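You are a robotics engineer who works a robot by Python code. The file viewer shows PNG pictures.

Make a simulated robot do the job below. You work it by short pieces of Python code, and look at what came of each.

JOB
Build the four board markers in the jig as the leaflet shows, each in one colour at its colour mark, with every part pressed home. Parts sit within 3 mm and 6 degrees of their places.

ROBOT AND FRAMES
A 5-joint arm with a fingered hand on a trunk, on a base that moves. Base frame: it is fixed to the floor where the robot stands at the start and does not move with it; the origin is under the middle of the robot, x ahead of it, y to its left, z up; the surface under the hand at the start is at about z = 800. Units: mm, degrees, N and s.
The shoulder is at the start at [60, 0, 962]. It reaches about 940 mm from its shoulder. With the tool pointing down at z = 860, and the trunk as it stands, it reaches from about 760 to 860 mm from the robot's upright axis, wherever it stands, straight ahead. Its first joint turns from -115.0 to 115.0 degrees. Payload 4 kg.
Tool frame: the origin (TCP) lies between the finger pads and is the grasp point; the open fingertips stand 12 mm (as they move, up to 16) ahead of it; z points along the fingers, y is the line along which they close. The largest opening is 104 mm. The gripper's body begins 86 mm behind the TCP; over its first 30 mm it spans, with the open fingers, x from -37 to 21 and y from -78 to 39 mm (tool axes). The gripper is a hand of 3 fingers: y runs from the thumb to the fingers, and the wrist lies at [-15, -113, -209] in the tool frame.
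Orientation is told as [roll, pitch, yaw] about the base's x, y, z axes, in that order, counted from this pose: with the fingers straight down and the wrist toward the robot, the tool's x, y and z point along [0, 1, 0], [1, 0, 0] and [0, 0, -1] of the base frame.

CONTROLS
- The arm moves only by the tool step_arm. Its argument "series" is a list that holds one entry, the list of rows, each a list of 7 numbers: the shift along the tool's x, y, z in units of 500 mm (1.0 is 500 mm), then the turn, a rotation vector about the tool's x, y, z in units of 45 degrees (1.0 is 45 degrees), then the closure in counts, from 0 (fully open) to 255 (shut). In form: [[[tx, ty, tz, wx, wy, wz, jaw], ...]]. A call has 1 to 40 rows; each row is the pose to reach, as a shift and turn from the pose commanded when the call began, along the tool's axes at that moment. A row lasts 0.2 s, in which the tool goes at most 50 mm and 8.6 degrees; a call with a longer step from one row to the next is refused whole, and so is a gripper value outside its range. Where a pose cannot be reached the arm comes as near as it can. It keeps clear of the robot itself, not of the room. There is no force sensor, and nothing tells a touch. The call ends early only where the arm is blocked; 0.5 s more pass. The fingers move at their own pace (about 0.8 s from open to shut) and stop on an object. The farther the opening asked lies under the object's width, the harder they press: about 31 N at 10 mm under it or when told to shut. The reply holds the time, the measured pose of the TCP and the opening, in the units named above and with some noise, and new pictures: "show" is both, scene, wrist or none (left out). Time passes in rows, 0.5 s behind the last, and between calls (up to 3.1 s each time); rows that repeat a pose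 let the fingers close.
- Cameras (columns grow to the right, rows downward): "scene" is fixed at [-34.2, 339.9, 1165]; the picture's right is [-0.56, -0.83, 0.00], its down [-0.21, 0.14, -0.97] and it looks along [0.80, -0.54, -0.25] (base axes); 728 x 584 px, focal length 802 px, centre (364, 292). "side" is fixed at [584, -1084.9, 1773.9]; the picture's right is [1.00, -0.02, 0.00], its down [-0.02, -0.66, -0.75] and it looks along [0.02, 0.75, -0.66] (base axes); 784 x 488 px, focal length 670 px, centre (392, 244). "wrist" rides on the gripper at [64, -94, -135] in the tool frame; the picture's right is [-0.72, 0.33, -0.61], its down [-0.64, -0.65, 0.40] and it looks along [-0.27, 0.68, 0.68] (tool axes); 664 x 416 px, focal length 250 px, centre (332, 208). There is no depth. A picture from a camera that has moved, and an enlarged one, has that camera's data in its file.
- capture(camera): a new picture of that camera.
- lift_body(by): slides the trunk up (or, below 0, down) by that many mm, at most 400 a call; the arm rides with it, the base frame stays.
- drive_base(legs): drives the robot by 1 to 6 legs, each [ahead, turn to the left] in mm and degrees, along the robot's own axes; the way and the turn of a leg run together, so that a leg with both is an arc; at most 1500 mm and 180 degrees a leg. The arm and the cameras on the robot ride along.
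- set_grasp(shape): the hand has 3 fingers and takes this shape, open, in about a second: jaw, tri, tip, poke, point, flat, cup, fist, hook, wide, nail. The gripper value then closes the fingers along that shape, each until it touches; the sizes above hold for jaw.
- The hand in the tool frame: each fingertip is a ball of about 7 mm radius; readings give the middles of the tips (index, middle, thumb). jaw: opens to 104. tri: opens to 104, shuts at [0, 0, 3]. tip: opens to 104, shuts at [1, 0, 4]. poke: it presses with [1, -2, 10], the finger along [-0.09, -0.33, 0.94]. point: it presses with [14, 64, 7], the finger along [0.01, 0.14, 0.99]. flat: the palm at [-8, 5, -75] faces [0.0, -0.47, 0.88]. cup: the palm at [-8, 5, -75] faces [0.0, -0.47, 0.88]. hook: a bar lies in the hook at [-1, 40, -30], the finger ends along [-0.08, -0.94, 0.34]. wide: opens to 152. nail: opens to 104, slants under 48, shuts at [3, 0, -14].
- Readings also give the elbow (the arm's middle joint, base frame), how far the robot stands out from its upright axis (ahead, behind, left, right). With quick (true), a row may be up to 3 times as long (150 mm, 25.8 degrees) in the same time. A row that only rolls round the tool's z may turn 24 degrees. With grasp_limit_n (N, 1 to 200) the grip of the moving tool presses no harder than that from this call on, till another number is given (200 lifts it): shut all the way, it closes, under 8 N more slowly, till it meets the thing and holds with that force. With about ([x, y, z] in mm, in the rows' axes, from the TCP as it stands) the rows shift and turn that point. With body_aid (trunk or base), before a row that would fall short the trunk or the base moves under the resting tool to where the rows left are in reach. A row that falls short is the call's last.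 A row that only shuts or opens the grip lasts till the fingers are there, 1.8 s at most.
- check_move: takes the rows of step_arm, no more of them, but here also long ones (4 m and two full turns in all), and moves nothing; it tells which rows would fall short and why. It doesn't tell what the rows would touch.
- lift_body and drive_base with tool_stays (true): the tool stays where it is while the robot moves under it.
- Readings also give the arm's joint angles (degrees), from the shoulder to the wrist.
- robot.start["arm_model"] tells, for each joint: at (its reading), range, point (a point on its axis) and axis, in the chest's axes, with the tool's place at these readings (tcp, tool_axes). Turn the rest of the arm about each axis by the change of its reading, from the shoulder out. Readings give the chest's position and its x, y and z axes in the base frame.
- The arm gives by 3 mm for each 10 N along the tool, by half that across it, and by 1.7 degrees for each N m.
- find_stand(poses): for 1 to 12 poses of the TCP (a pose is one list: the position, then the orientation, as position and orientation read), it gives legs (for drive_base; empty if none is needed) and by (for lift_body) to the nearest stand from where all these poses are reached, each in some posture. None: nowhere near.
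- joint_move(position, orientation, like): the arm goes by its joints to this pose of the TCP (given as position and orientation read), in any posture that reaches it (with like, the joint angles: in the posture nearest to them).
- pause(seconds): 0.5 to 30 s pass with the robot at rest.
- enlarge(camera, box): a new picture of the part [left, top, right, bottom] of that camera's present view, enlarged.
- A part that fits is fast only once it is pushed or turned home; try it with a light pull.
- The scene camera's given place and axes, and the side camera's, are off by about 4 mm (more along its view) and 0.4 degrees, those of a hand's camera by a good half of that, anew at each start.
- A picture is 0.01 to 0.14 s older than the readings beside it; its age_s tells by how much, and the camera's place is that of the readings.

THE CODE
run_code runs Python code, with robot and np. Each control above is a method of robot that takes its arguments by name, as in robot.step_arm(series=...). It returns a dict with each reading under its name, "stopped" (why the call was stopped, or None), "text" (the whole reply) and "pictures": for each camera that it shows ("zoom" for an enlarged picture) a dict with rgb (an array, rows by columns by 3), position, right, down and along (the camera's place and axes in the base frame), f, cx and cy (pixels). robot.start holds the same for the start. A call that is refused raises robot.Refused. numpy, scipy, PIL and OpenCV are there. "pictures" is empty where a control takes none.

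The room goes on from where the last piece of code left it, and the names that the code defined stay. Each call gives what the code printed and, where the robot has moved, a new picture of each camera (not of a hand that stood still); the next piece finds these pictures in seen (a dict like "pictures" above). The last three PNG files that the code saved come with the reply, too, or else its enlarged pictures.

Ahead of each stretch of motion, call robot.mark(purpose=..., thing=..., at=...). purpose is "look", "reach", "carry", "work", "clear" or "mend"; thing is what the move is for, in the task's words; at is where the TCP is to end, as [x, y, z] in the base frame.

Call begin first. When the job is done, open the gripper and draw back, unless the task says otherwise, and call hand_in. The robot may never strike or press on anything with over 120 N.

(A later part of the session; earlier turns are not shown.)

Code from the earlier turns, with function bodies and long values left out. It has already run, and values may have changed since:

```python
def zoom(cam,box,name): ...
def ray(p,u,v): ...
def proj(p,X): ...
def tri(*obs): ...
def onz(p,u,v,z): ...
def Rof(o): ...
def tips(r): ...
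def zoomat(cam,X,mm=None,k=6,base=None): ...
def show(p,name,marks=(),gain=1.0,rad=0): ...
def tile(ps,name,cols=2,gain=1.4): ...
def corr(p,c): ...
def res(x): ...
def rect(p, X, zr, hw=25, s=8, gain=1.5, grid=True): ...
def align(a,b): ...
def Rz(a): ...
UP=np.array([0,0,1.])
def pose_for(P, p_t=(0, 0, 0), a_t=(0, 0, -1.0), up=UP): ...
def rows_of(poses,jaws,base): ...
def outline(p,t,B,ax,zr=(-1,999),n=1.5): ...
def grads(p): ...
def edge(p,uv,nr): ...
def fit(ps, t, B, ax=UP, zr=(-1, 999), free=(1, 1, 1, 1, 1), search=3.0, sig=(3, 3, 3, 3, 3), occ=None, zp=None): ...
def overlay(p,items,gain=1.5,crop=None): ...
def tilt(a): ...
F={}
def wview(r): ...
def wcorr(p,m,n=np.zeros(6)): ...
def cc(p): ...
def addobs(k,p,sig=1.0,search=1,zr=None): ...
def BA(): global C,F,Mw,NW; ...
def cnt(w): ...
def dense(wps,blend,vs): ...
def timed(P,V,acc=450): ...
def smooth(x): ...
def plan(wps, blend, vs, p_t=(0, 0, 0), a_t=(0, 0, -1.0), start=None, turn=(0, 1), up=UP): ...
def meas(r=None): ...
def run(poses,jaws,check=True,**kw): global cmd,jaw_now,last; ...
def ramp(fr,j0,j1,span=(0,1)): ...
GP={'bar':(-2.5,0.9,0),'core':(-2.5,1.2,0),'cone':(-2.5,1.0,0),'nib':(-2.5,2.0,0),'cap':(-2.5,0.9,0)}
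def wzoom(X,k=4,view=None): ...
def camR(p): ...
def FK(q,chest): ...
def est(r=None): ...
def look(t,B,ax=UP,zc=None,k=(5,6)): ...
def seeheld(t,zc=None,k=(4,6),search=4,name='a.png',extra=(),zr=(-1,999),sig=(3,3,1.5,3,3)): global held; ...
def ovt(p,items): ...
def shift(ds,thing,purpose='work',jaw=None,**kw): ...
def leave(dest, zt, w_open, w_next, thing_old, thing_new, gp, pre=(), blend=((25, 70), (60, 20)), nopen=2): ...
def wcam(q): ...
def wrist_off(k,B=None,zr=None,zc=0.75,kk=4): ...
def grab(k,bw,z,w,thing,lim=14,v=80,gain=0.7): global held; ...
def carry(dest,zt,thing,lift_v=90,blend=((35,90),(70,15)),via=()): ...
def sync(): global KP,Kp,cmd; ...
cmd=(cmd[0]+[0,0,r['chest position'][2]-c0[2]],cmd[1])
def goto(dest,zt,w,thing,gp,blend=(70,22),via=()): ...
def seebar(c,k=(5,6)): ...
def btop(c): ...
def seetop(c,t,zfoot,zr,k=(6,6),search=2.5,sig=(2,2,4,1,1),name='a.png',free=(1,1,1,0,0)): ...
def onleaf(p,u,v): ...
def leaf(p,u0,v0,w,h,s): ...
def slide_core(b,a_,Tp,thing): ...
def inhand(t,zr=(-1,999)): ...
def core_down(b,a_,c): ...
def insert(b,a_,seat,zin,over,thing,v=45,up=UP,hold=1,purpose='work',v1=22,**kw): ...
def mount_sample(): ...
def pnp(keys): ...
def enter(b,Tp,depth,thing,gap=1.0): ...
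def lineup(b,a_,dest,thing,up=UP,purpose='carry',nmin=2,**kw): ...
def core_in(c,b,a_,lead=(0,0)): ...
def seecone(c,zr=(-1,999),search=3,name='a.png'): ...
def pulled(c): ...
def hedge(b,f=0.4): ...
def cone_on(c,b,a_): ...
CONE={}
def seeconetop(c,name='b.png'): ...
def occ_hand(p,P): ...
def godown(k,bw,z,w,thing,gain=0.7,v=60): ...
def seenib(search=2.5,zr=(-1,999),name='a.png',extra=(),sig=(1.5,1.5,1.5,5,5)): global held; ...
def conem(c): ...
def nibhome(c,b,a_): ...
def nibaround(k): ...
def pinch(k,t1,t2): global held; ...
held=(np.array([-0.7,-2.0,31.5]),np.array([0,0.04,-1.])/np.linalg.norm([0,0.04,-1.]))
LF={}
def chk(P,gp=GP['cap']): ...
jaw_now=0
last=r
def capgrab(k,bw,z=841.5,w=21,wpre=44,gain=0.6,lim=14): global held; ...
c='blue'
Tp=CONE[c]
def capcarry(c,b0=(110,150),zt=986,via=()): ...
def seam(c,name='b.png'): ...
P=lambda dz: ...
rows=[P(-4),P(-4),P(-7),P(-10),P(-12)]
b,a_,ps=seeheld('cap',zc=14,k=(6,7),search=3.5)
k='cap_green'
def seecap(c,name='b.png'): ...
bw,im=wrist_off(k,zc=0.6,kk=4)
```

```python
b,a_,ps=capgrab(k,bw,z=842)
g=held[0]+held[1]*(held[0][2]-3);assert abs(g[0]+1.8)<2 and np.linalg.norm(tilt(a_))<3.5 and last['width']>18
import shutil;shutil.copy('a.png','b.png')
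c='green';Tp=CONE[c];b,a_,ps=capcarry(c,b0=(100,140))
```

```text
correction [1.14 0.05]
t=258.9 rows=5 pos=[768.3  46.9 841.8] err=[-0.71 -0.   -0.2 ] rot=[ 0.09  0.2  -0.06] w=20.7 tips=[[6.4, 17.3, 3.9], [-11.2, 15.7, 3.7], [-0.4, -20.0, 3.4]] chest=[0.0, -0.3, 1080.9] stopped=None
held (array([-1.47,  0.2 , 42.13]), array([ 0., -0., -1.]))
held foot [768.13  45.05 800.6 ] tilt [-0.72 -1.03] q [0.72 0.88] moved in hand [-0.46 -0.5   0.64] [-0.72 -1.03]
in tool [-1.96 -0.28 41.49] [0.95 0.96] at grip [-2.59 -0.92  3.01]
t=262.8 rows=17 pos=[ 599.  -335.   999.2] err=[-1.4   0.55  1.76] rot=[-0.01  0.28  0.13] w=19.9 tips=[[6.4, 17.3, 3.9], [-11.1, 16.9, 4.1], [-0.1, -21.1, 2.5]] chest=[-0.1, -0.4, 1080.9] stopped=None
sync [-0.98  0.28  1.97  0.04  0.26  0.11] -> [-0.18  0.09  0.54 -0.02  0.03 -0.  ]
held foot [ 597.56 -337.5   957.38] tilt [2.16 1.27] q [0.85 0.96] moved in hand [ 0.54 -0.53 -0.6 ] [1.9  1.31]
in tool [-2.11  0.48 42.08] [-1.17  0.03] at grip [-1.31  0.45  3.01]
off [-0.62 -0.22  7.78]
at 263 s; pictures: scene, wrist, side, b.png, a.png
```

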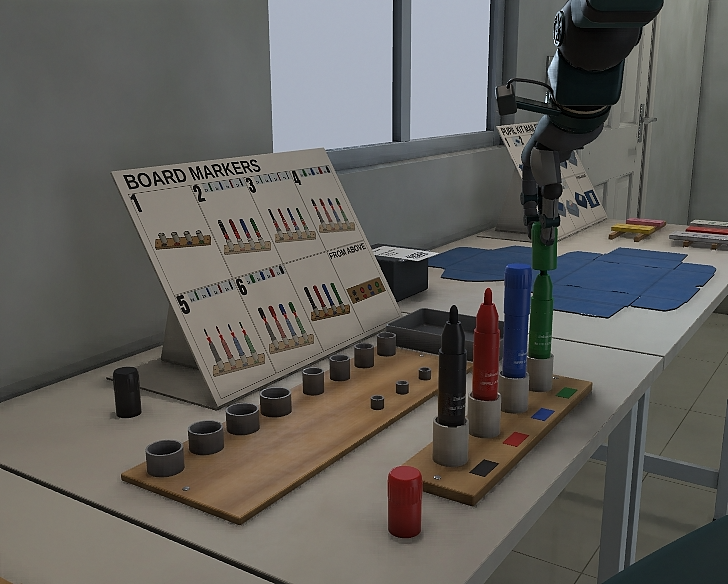

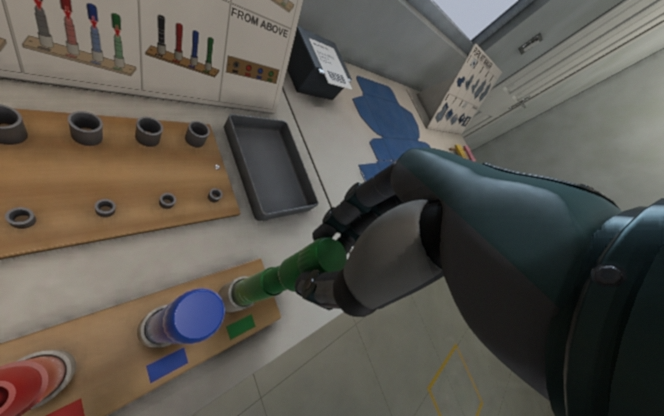

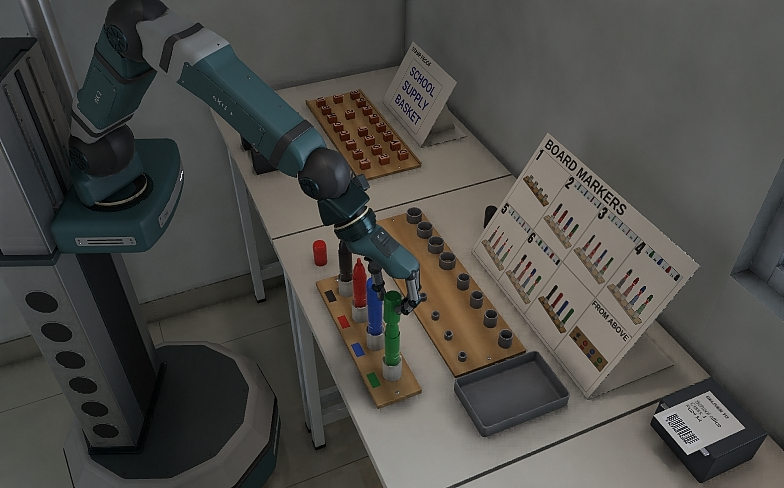

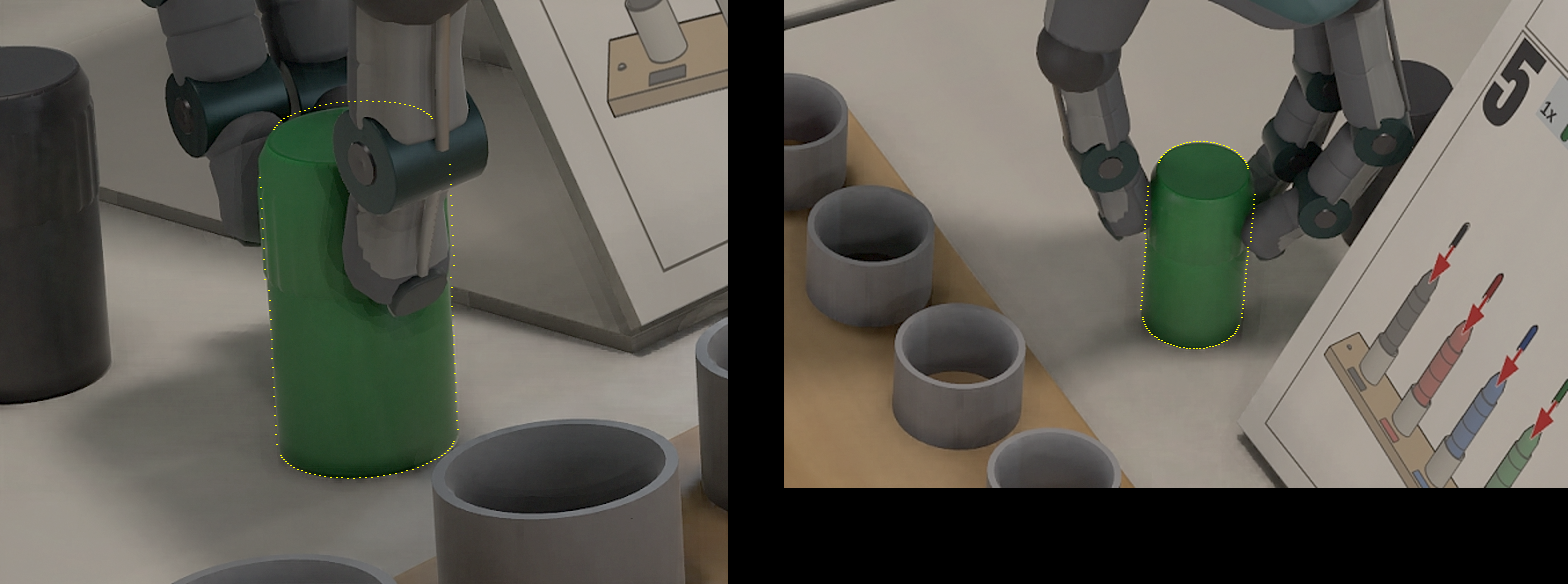

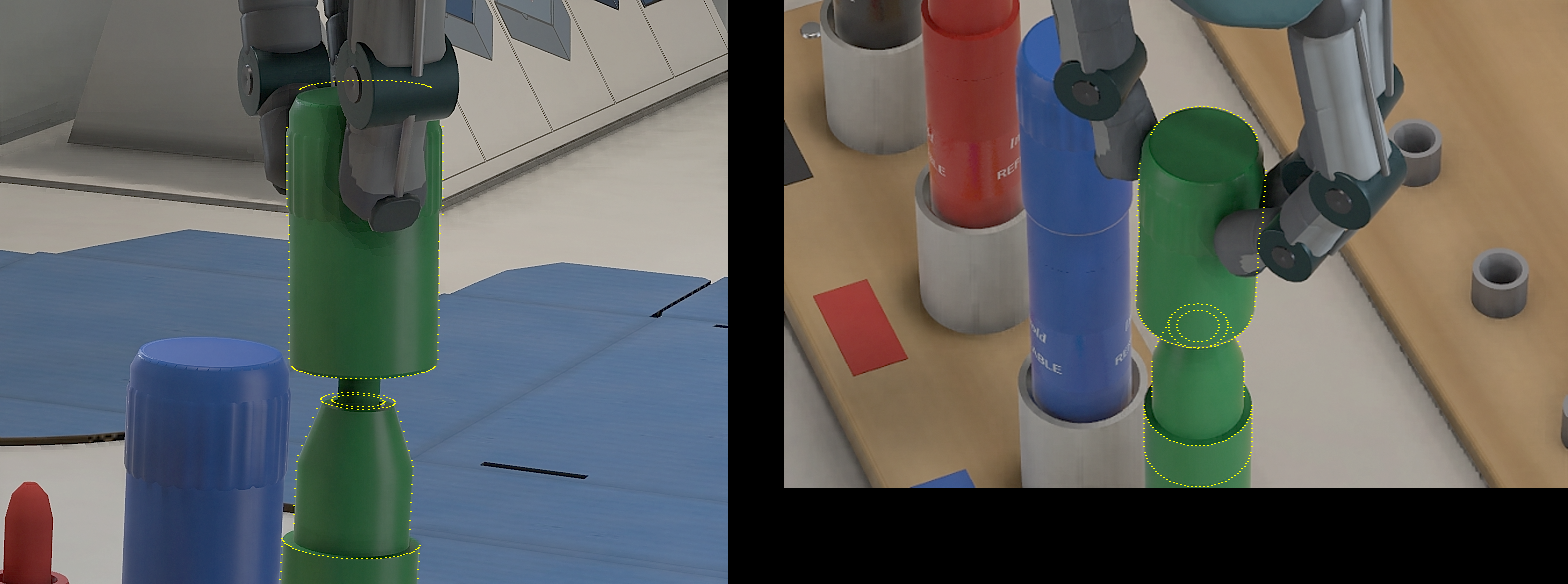

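```python
def capon(c,b,a_):
    Tp=CONE[c];th=c+' cap'
    insert(hedge(b,0.3),a_,[Tp[0],Tp[1],922.3],22,0.3,th,v=45,v1=35)
    b,a_,ps=seeheld('cap',zc=14,k=(6,7),search=3.5,name='a.png');print('off',b-Tp)
    assert b[2]<926 and np.linalg.norm(tilt(a_))<3.5,'not down'
    e=est()[0]-cmd[0];z0=922.2-b[2]+max(0,min(e[2],1.5));d=np.r_[0.4*(Tp[:2]-b[:2]),0];print('z0',z0)
    rows=[(cmd[0]+d+[0,0,z0+dz],cmd[1]) for dz in (-3,-6,-8)];rows=[cmd]+rows
    robot.mark(purpose='work',thing=th,at=[float(x) for x in rows[-1][0]])
    run(rows,cnt(12),grasp_limit_n=30);seam(c)
capon(c,b,a_)
```

```text
t=264.2 rows=5 pos=[ 597.8 -336.1  963.9] err=[-1.34  0.03  1.19] rot=[-0.09 -0.07 -0.04] w=19.9 tips=[[6.4, 17.3, 3.9], [-11.1, 16.9, 4.1], [-0.1, -21.1, 2.5]] chest=[-0.2, -0.3, 1080.9] stopped=None
held foot [ 597.33 -337.01  922.3 ] tilt [-0.8   0.01] q [0.93 0.82] moved in hand [-0.85  0.49  0.72] [-0.47 -0.17]
in tool [-2.18 -0.5  41.36] [-0.75  0.32] at grip [-1.68 -0.71  3.  ]
off [ -0.85   0.27 -27.3 ]
z0 0.8885247468646185
t=265.7 rows=4 pos=[ 599.  -336.6  960.9] err=[-0.47 -0.36  5.31] rot=[-0.19 -0.37 -0.04] w=18.3 tips=[[6.2, 16.3, 3.5], [-10.9, 15.7, 3.8], [0.9, -17.5, 2.5]] chest=[-0.4, -0.8, 1081.5] stopped=None
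at 266 s; pictures: scene, wrist, side, a.png, b.png
```

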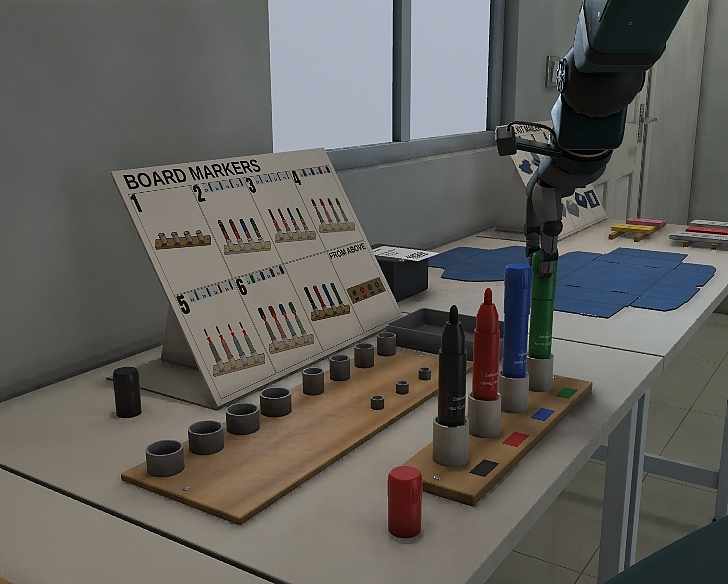

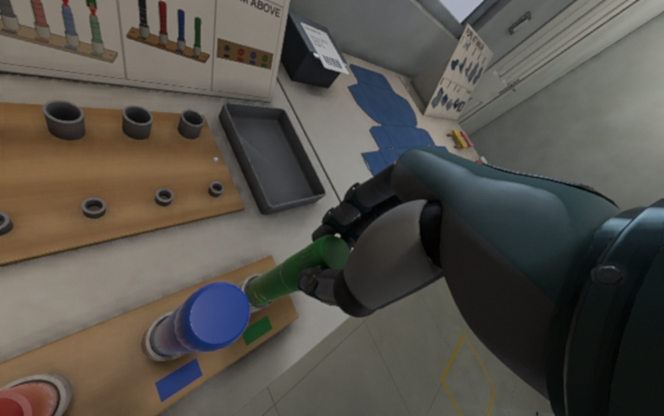

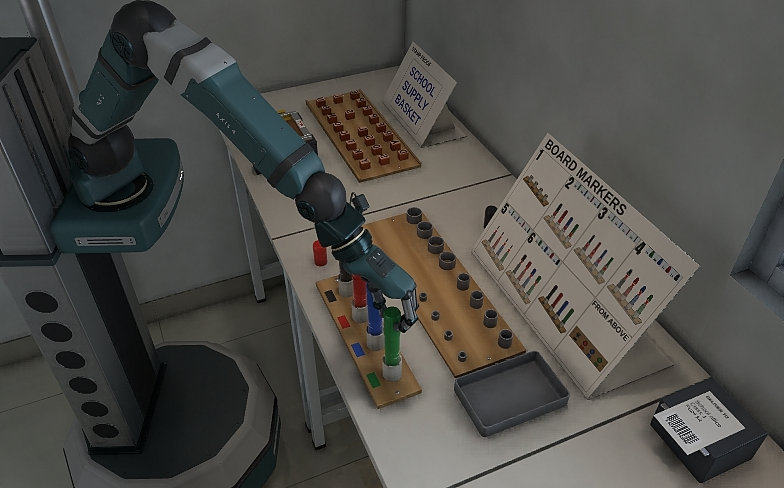

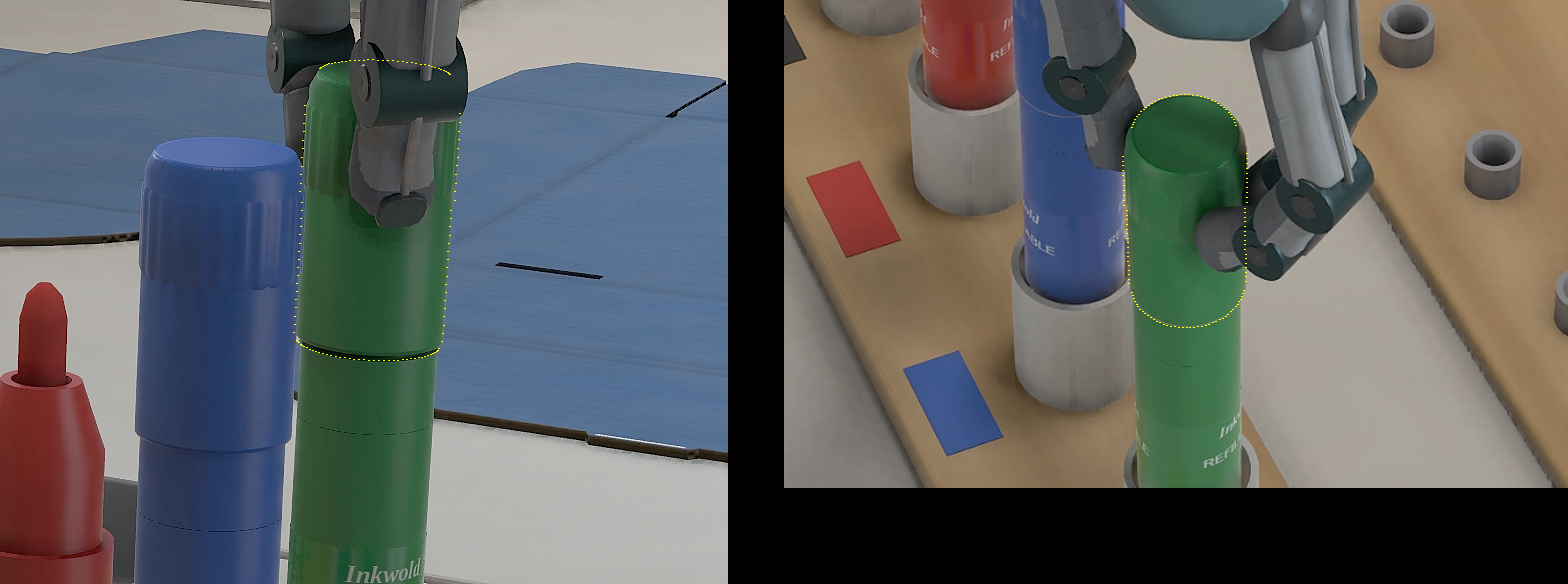

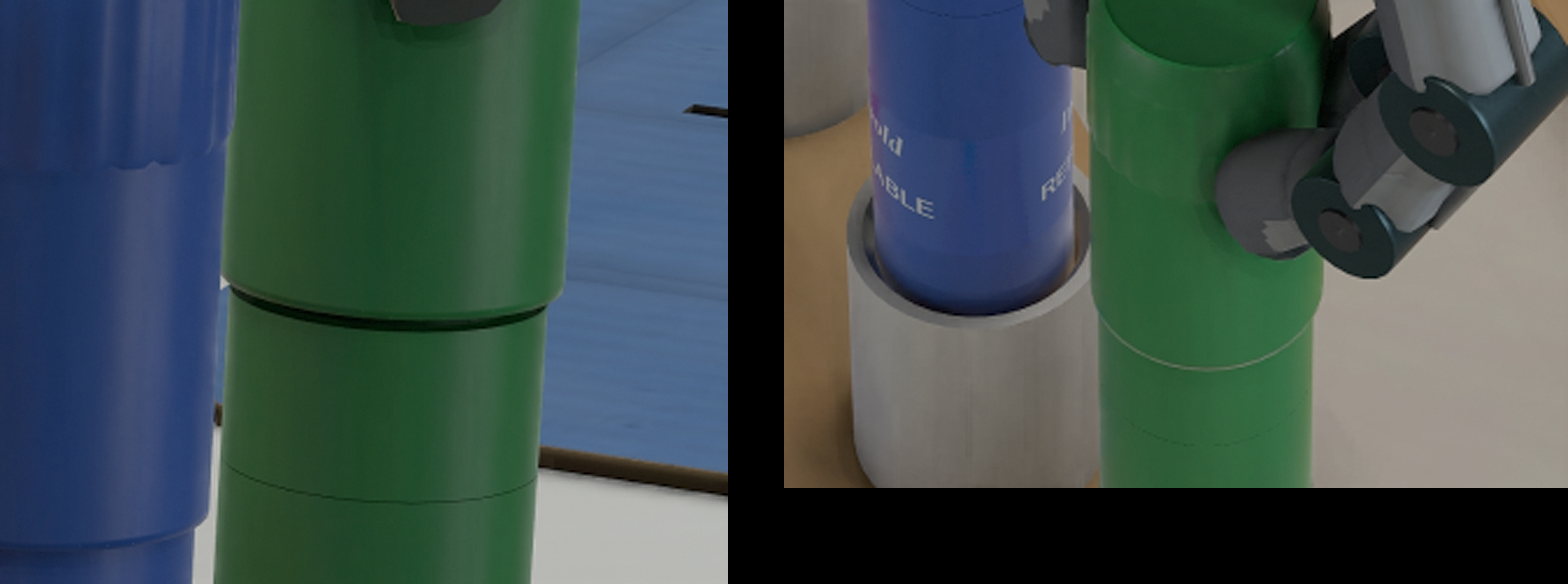

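```python
shift([-2.5,-4],'green cap',jaw=cnt(10));seam(c)
```

```text
t=266.3 rows=2 pos=[ 598.8 -337.2  959.8] err=[-0.67 -0.96  8.21] rot=[-0.3  -0.53 -0.14] w=18.8 tips=[[7.6, 14.6, 5.0], [-11.2, 14.9, 3.8], [1.6, -16.9, 2.1]] chest=[-0.8, -0.5, 1081.6] stopped=None
at 266 s; pictures: scene, wrist, side, b.png
```

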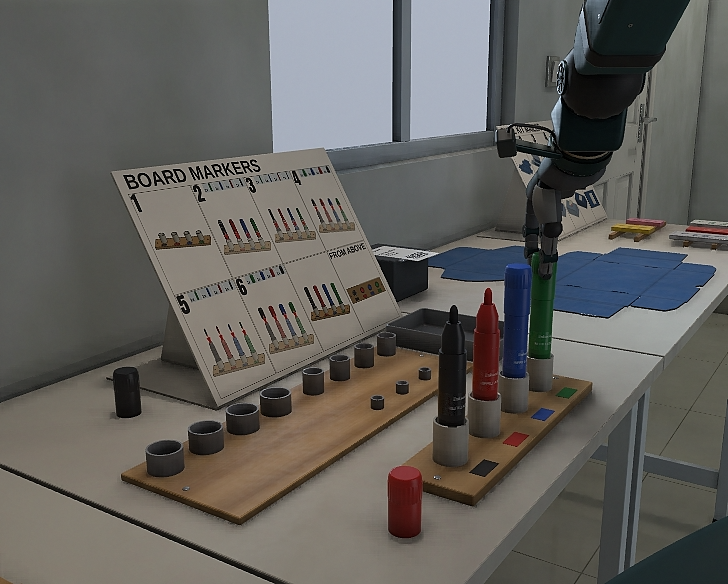

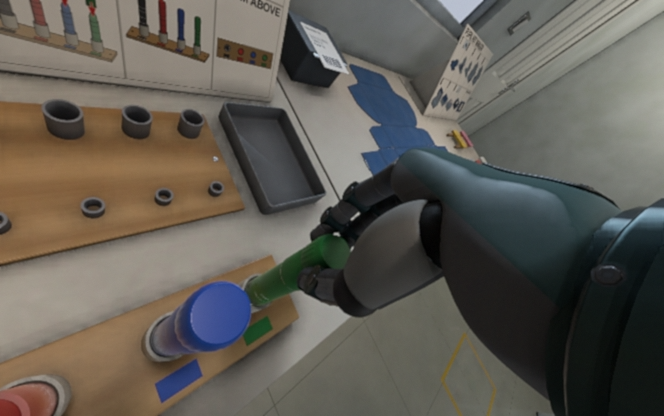

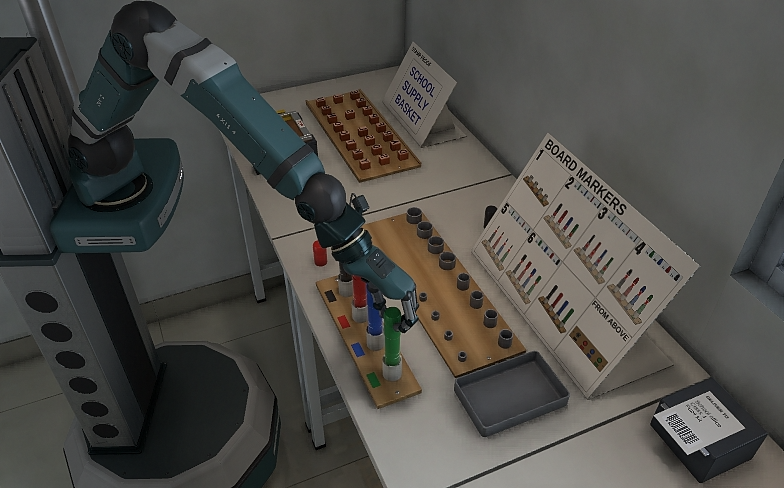

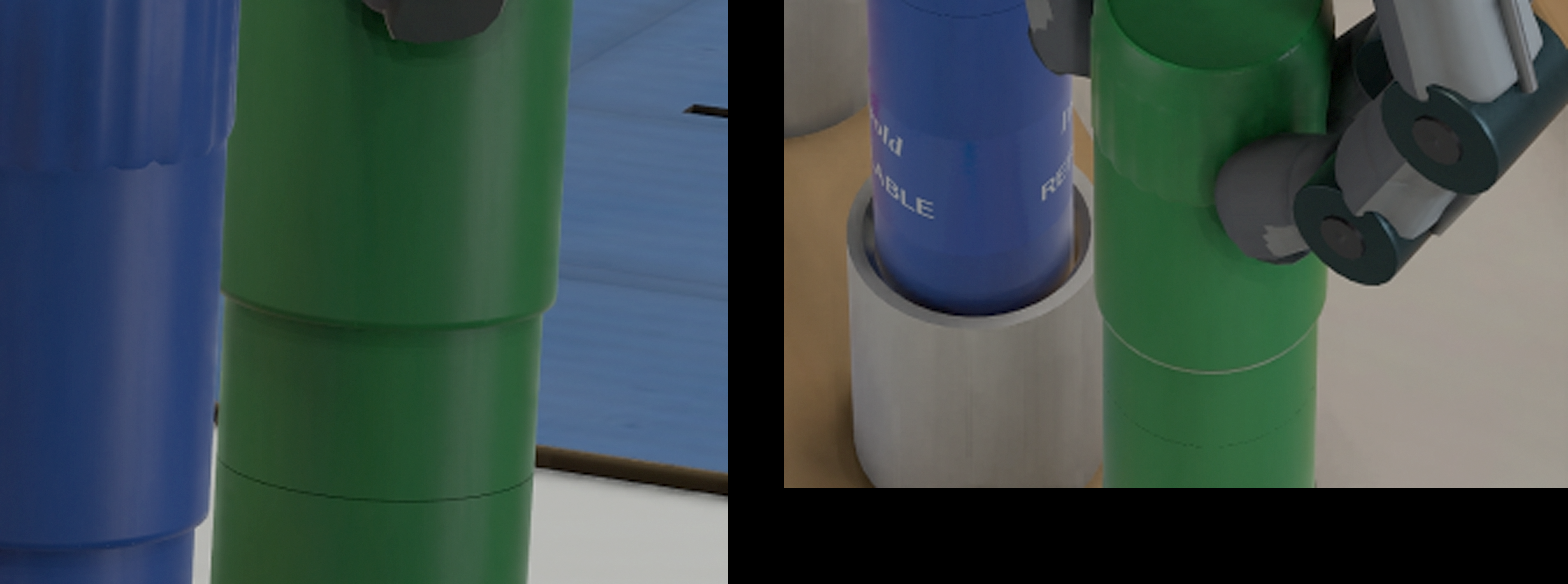

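```python
shift([7.5,13],'green cap',jaw=cnt(18),grasp_limit_n=14)
seam(c)
b,a_,ps=seeheld('cap',zc=14,k=(6,7),search=3.5);print('off',b-Tp)
```

```text
t=267.2 rows=2 pos=[ 598.7 -336.3  964. ] err=[-0.77 -0.06 -0.59] rot=[-0.09 -0.07  0.06] w=19.8 tips=[[8.6, 16.0, 4.0], [-11.2, 17.0, 4.5], [1.0, -20.7, 2.7]] chest=[0.1, 0.1, 1081.0] stopped=None
held foot [ 597.86 -336.81  925.44] tilt [ 0.49 -1.78] q [0.7 0.9] moved in hand [-0.08  0.11  2.15] [ 1.25 -1.76]
in tool [-2.1  -0.62 39.21] [-0.03 -1.72] at grip [-2.08  0.47  3.02]
off [ -0.32   0.46 -24.16]
at 267 s; pictures: scene, wrist, side, b.png, a.png
```

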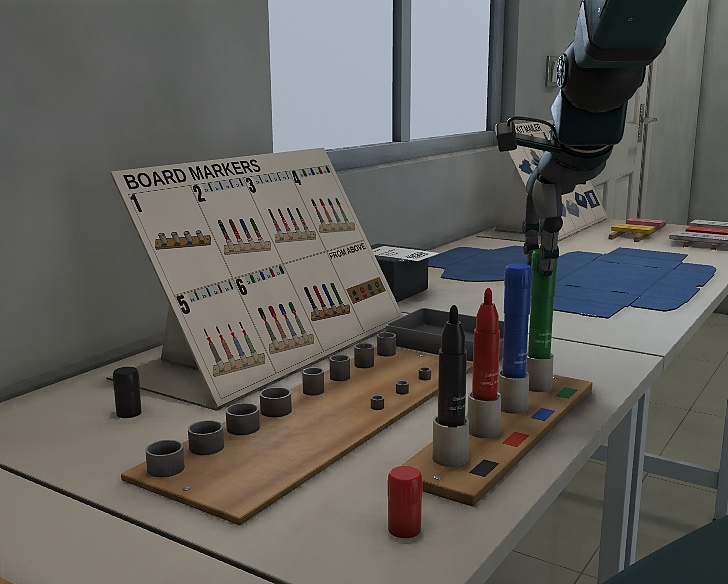

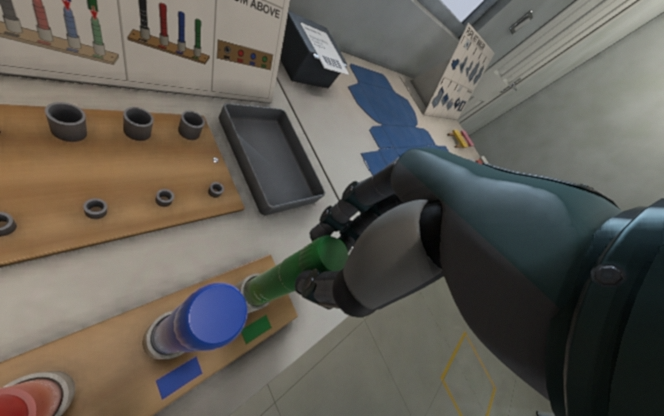

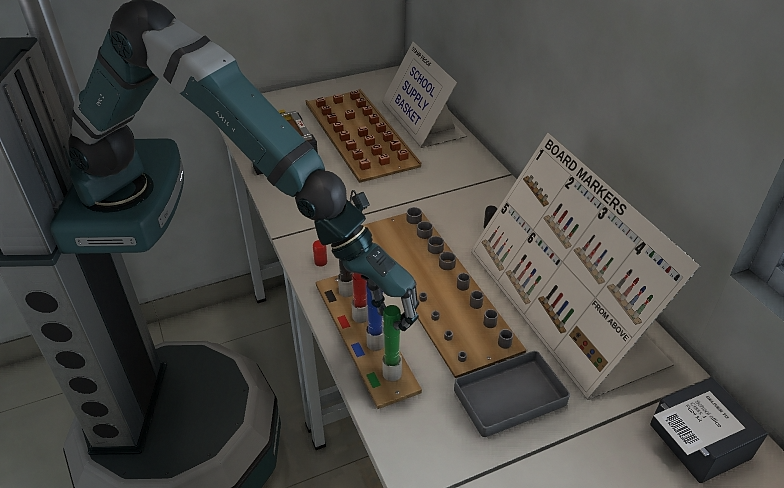

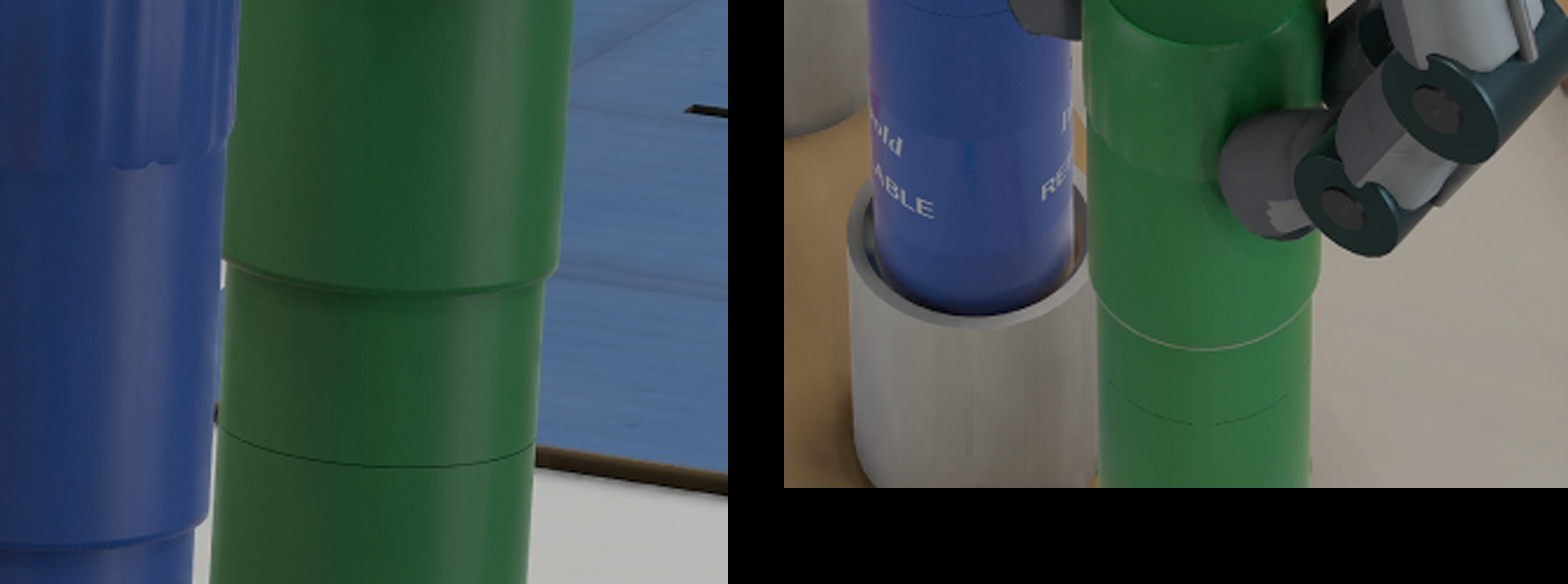

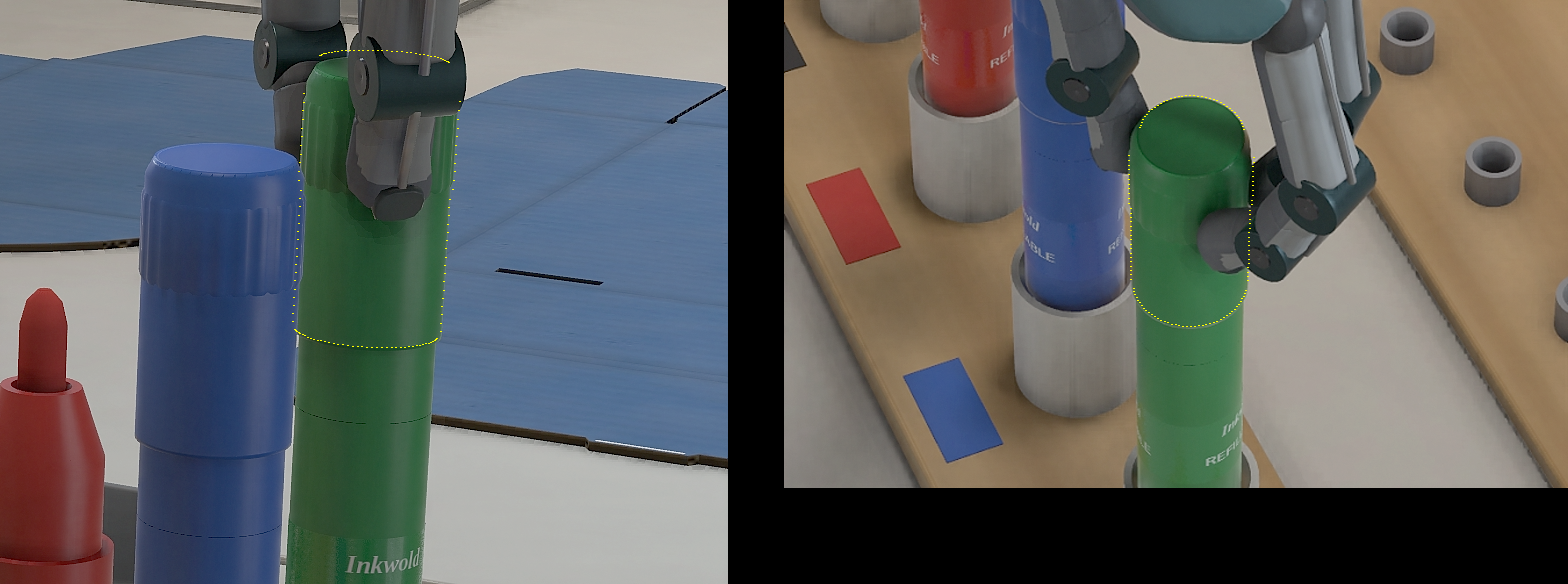

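```python
def boxpts(lo,hi,n=6):return np.array([[x,y,z] for x in np.linspace(lo[0],hi[0],n) for y in np.linspace(lo[1],hi[1],n) for z in np.linspace(lo[2],hi[2],n)])
HP=np.vstack([boxpts((-22,15,-90),(18,58,-20)),boxpts((-22,15,-20),(18,45,13)),boxpts((-37,-78,-116),(21,39,-86)),boxpts((-14,-52,-90),(14,-15,13))])
def leafdist(P):
    o=LF['tl'];u=LF['tr']-o;v=LF['bl']-o;lu=np.linalg.norm(u);u=u/lu;v=v-u*(v@u);lv=np.linalg.norm(v);v=v/lv;q=P-o
    a=np.clip(q@u,-3,lu);bq=np.clip(q@v,0,lv);return np.linalg.norm(q-a[:,None]*u-bq[:,None]*v,axis=1).min()
def clear(poses):return np.round([leafdist(p+HP@R.T) for p,R in poses])
k='cap_black';gp=GP['cap'];X0=cmd[0]+cmd[1]@np.array(gp)
WB=[[X0[0],X0[1],1012],[745,75,955],[F[k][0],F[k][1],896],[F[k][0],F[k][1],872]];BB=[(22,50),70,(40,20)]
poses,fr=plan(WB,BB,[130,240,200,100],gp,turn=(0.15,0.8));print(np.round([p for p,R in poses]));print(clear(poses))
st=pose_for([F[k][0],F[k][1],842],gp);print(clear([st]))
ft=np.array([-1.5,0.2,42.]);Tp=CONE['black']
poses,fr=plan([[F[k][0],F[k][1],986],[Tp[0],Tp[1],986],[Tp[0],Tp[1],956]],[(160,160),(60,17)],[160,230,100],ft,start=st,turn=(0.2,0.8));print(np.round([p for p,R in poses]));print(clear(poses))
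```

```text
[[ 599. -336.  973.]
 [ 600. -336.  994.]
 [ 604. -322. 1006.]
 [ 616. -290. 1006.]
 [ 631. -247. 1000.]
 [ 646. -204.  994.]
 [ 661. -160.  988.]
 [ 677. -117.  982.]
 [ 692.  -74.  976.]
 [ 707.  -31.  970.]
 [ 722.   13.  964.]
 [ 742.   53.  954.]
 [ 770.   75.  937.]
 [ 801.   80.  915.]
 [ 822.   82.  894.]
 [ 828.   82.  878.]
 [ 828.   82.  872.]]
[295. 305. 302. 281. 250. 220. 189. 158. 128.  98.  76.  53.  37.  27.  12.  10.  10.]
[17.]
[[ 828.   82.  851.]
 [ 828.   82.  878.]
 [ 824.   79.  920.]
 [ 810.   70.  963.]
 [ 786.   54.  997.]
 [ 752.   32. 1018.]
 [ 715.    7. 1027.]
 [ 677.  -18. 1028.]
 [ 639.  -44. 1028.]
 [ 601.  -69. 1028.]
 [ 564.  -94. 1028.]
 [ 534. -114. 1026.]
 [ 516. -126. 1018.]
 [ 513. -128. 1004.]
 [ 513. -128.  998.]]
[ 16.  10.  14.  14.  33.  74. 111. 148. 186. 225. 264. 295. 310. 306. 303.]
at 267 s; pictures: none, as the robot has not moved
```

```python
def leave2(wps,blend,vs,w_open,w_next,thing_old,thing_new,gp,pre):
    start=(cmd[0]+[0,0,pre],cmd[1])
    robot.mark(purpose='clear',thing=thing_old,at=[float(v) for v in start[0]])
    run([start,start],[jaw_now,cnt(w_open)])
    poses,fr=plan(wps,blend,vs,gp,turn=(0.15,0.8))
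    robot.mark(purpose='reach',thing=thing_new,at=[float(v) for v in poses[-1][0]])
    r=run(poses,ramp(fr,jaw_now,cnt(w_next),(0.3,0.6)));sync();return r
WB[1]=[745,80,960]
leave2(WB,BB,[130,240,200,100],46,44,'green cap','black cap',GP['cap'],-3.8)
seecap('green');seeconetop('black')
bw,im=wrist_off(k,zc=0.6,kk=4);ps=look('cap',F[k],UP,100,(3,4));tile([im]+ps,'a.png',2,1)
```

```text
t=268.7 rows=2 pos=[ 599.8 -335.   961.2] err=[0.33 1.24 0.41] rot=[-0.01 -0.13  0.16] w=45.3 tips=[[6.5, 29.5, 3.9], [-10.9, 30.2, 4.6], [-0.6, -31.5, 2.8]] chest=[0.0, 0.1, 1081.2] stopped=None
t=272.6 rows=17 pos=[826.7  81.5 872.6] err=[-1.09 -0.5   0.6 ] rot=[ 0.01 -0.1  -0.07] w=44.3 tips=[[6.0, 28.3, 3.9], [-10.9, 29.2, 3.9], [0.6, -30.1, 3.0]] chest=[0.1, 0.2, 1081.2] stopped=None
sync [-1.14 -0.68  0.76  0.   -0.05 -0.07] -> [-0.23 -0.12  0.22  0.01 -0.01  0.  ]
green cap foot [ 598.17 -336.42  921.73] top [ 598.46 -337.67  974.71] [ 0.32 -1.36] [0.54 0.92]
black cone top [ 512.55 -129.49  949.66] [0.66 0.72]
wrist sees cap_black off [-0.78 -0.75 -0.  ] [0.68] in tool [-1.6   0.56  0.  ] mount [  63.9   -95.09 -135.8 ] [  64.74  -95.04 -136.92]
at 273 s; pictures: scene, wrist, side, b.png, a.png
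```

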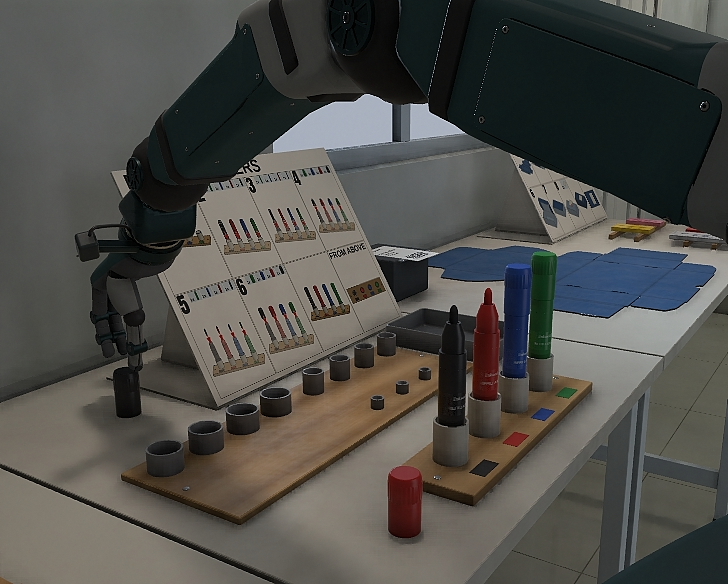

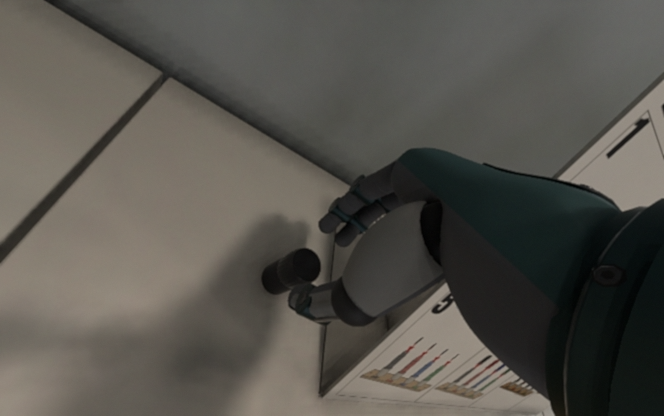

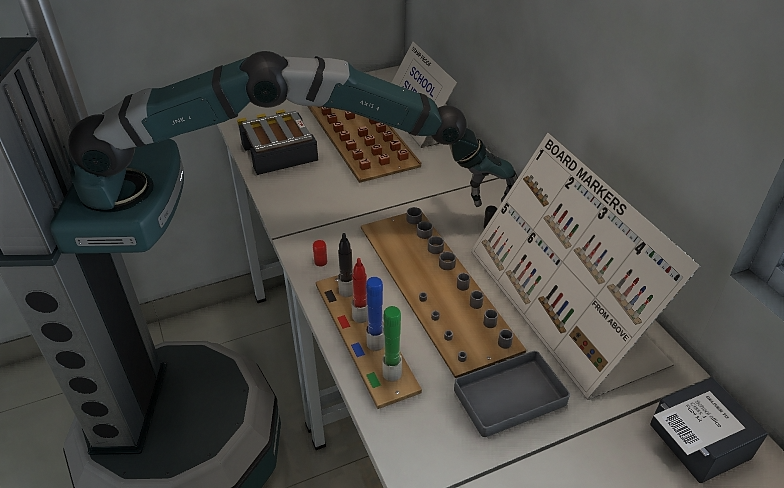

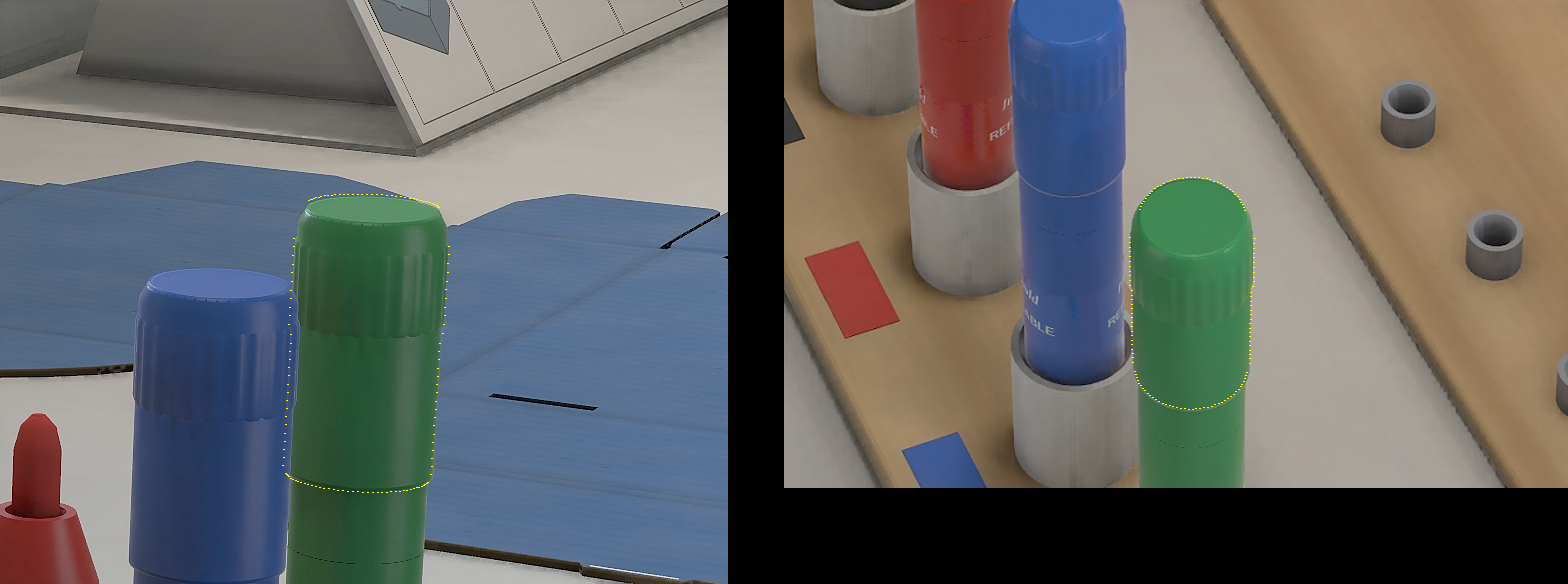

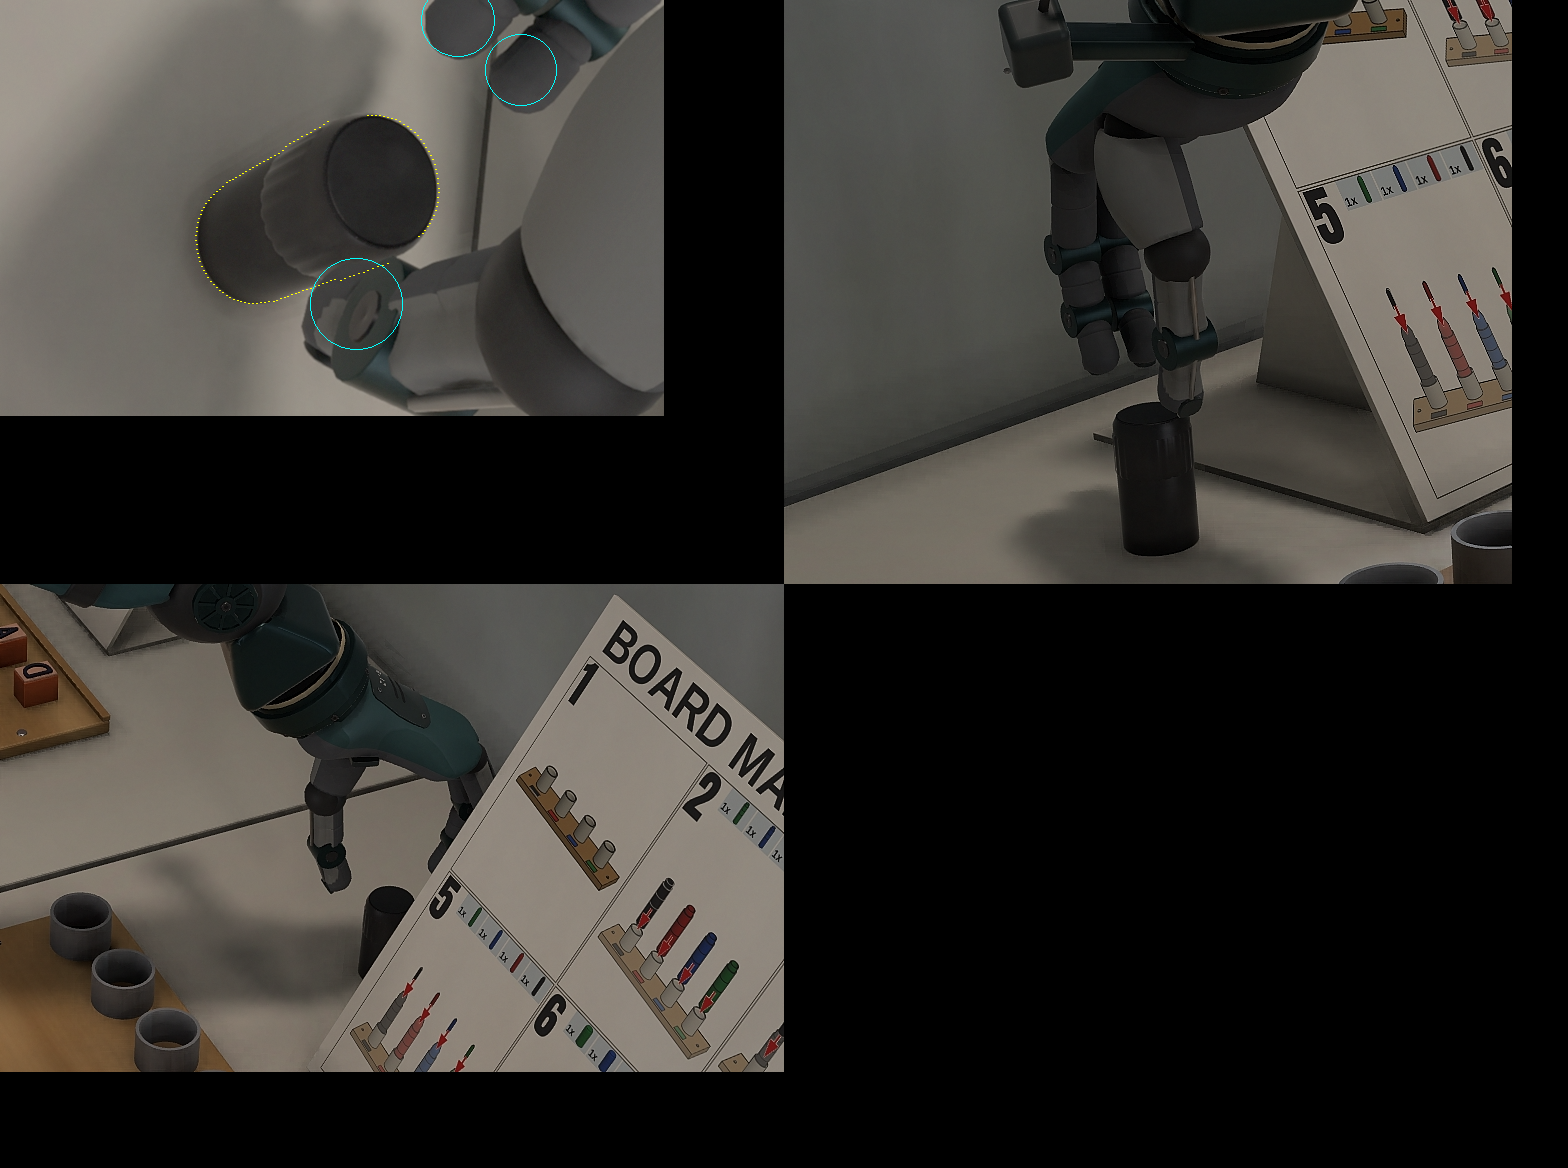

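```python
b,a_,ps=capgrab(k,bw,z=842)
```

```text
correction [0.31 0.01]
t=275.0 rows=4 pos=[828.   80.6 842.1] err=[ 0.14 -1.29  0.1 ] rot=[ 0.01 -0.1  -0.06] w=22.4 tips=[[5.5, 16.3, 4.0], [-10.3, 18.7, 2.9], [-0.1, -17.8, 3.0]] chest=[0.1, 0.2, 1081.2] stopped=None
held (array([-0.41,  0.03, 42.78]), array([-0.,  0., -1.]))
held foot [827.61  79.34 800.14] tilt [0.46 0.63] q [0.78 0.5 ] moved in hand [-0.5  -1.19  0.19] [0.46 0.63]
in tool [-1.56 -0.57 42.59] [-0.59 -0.61] at grip [-1.15 -0.14  3.  ]
at 275 s; pictures: scene, wrist, side, a.png
```

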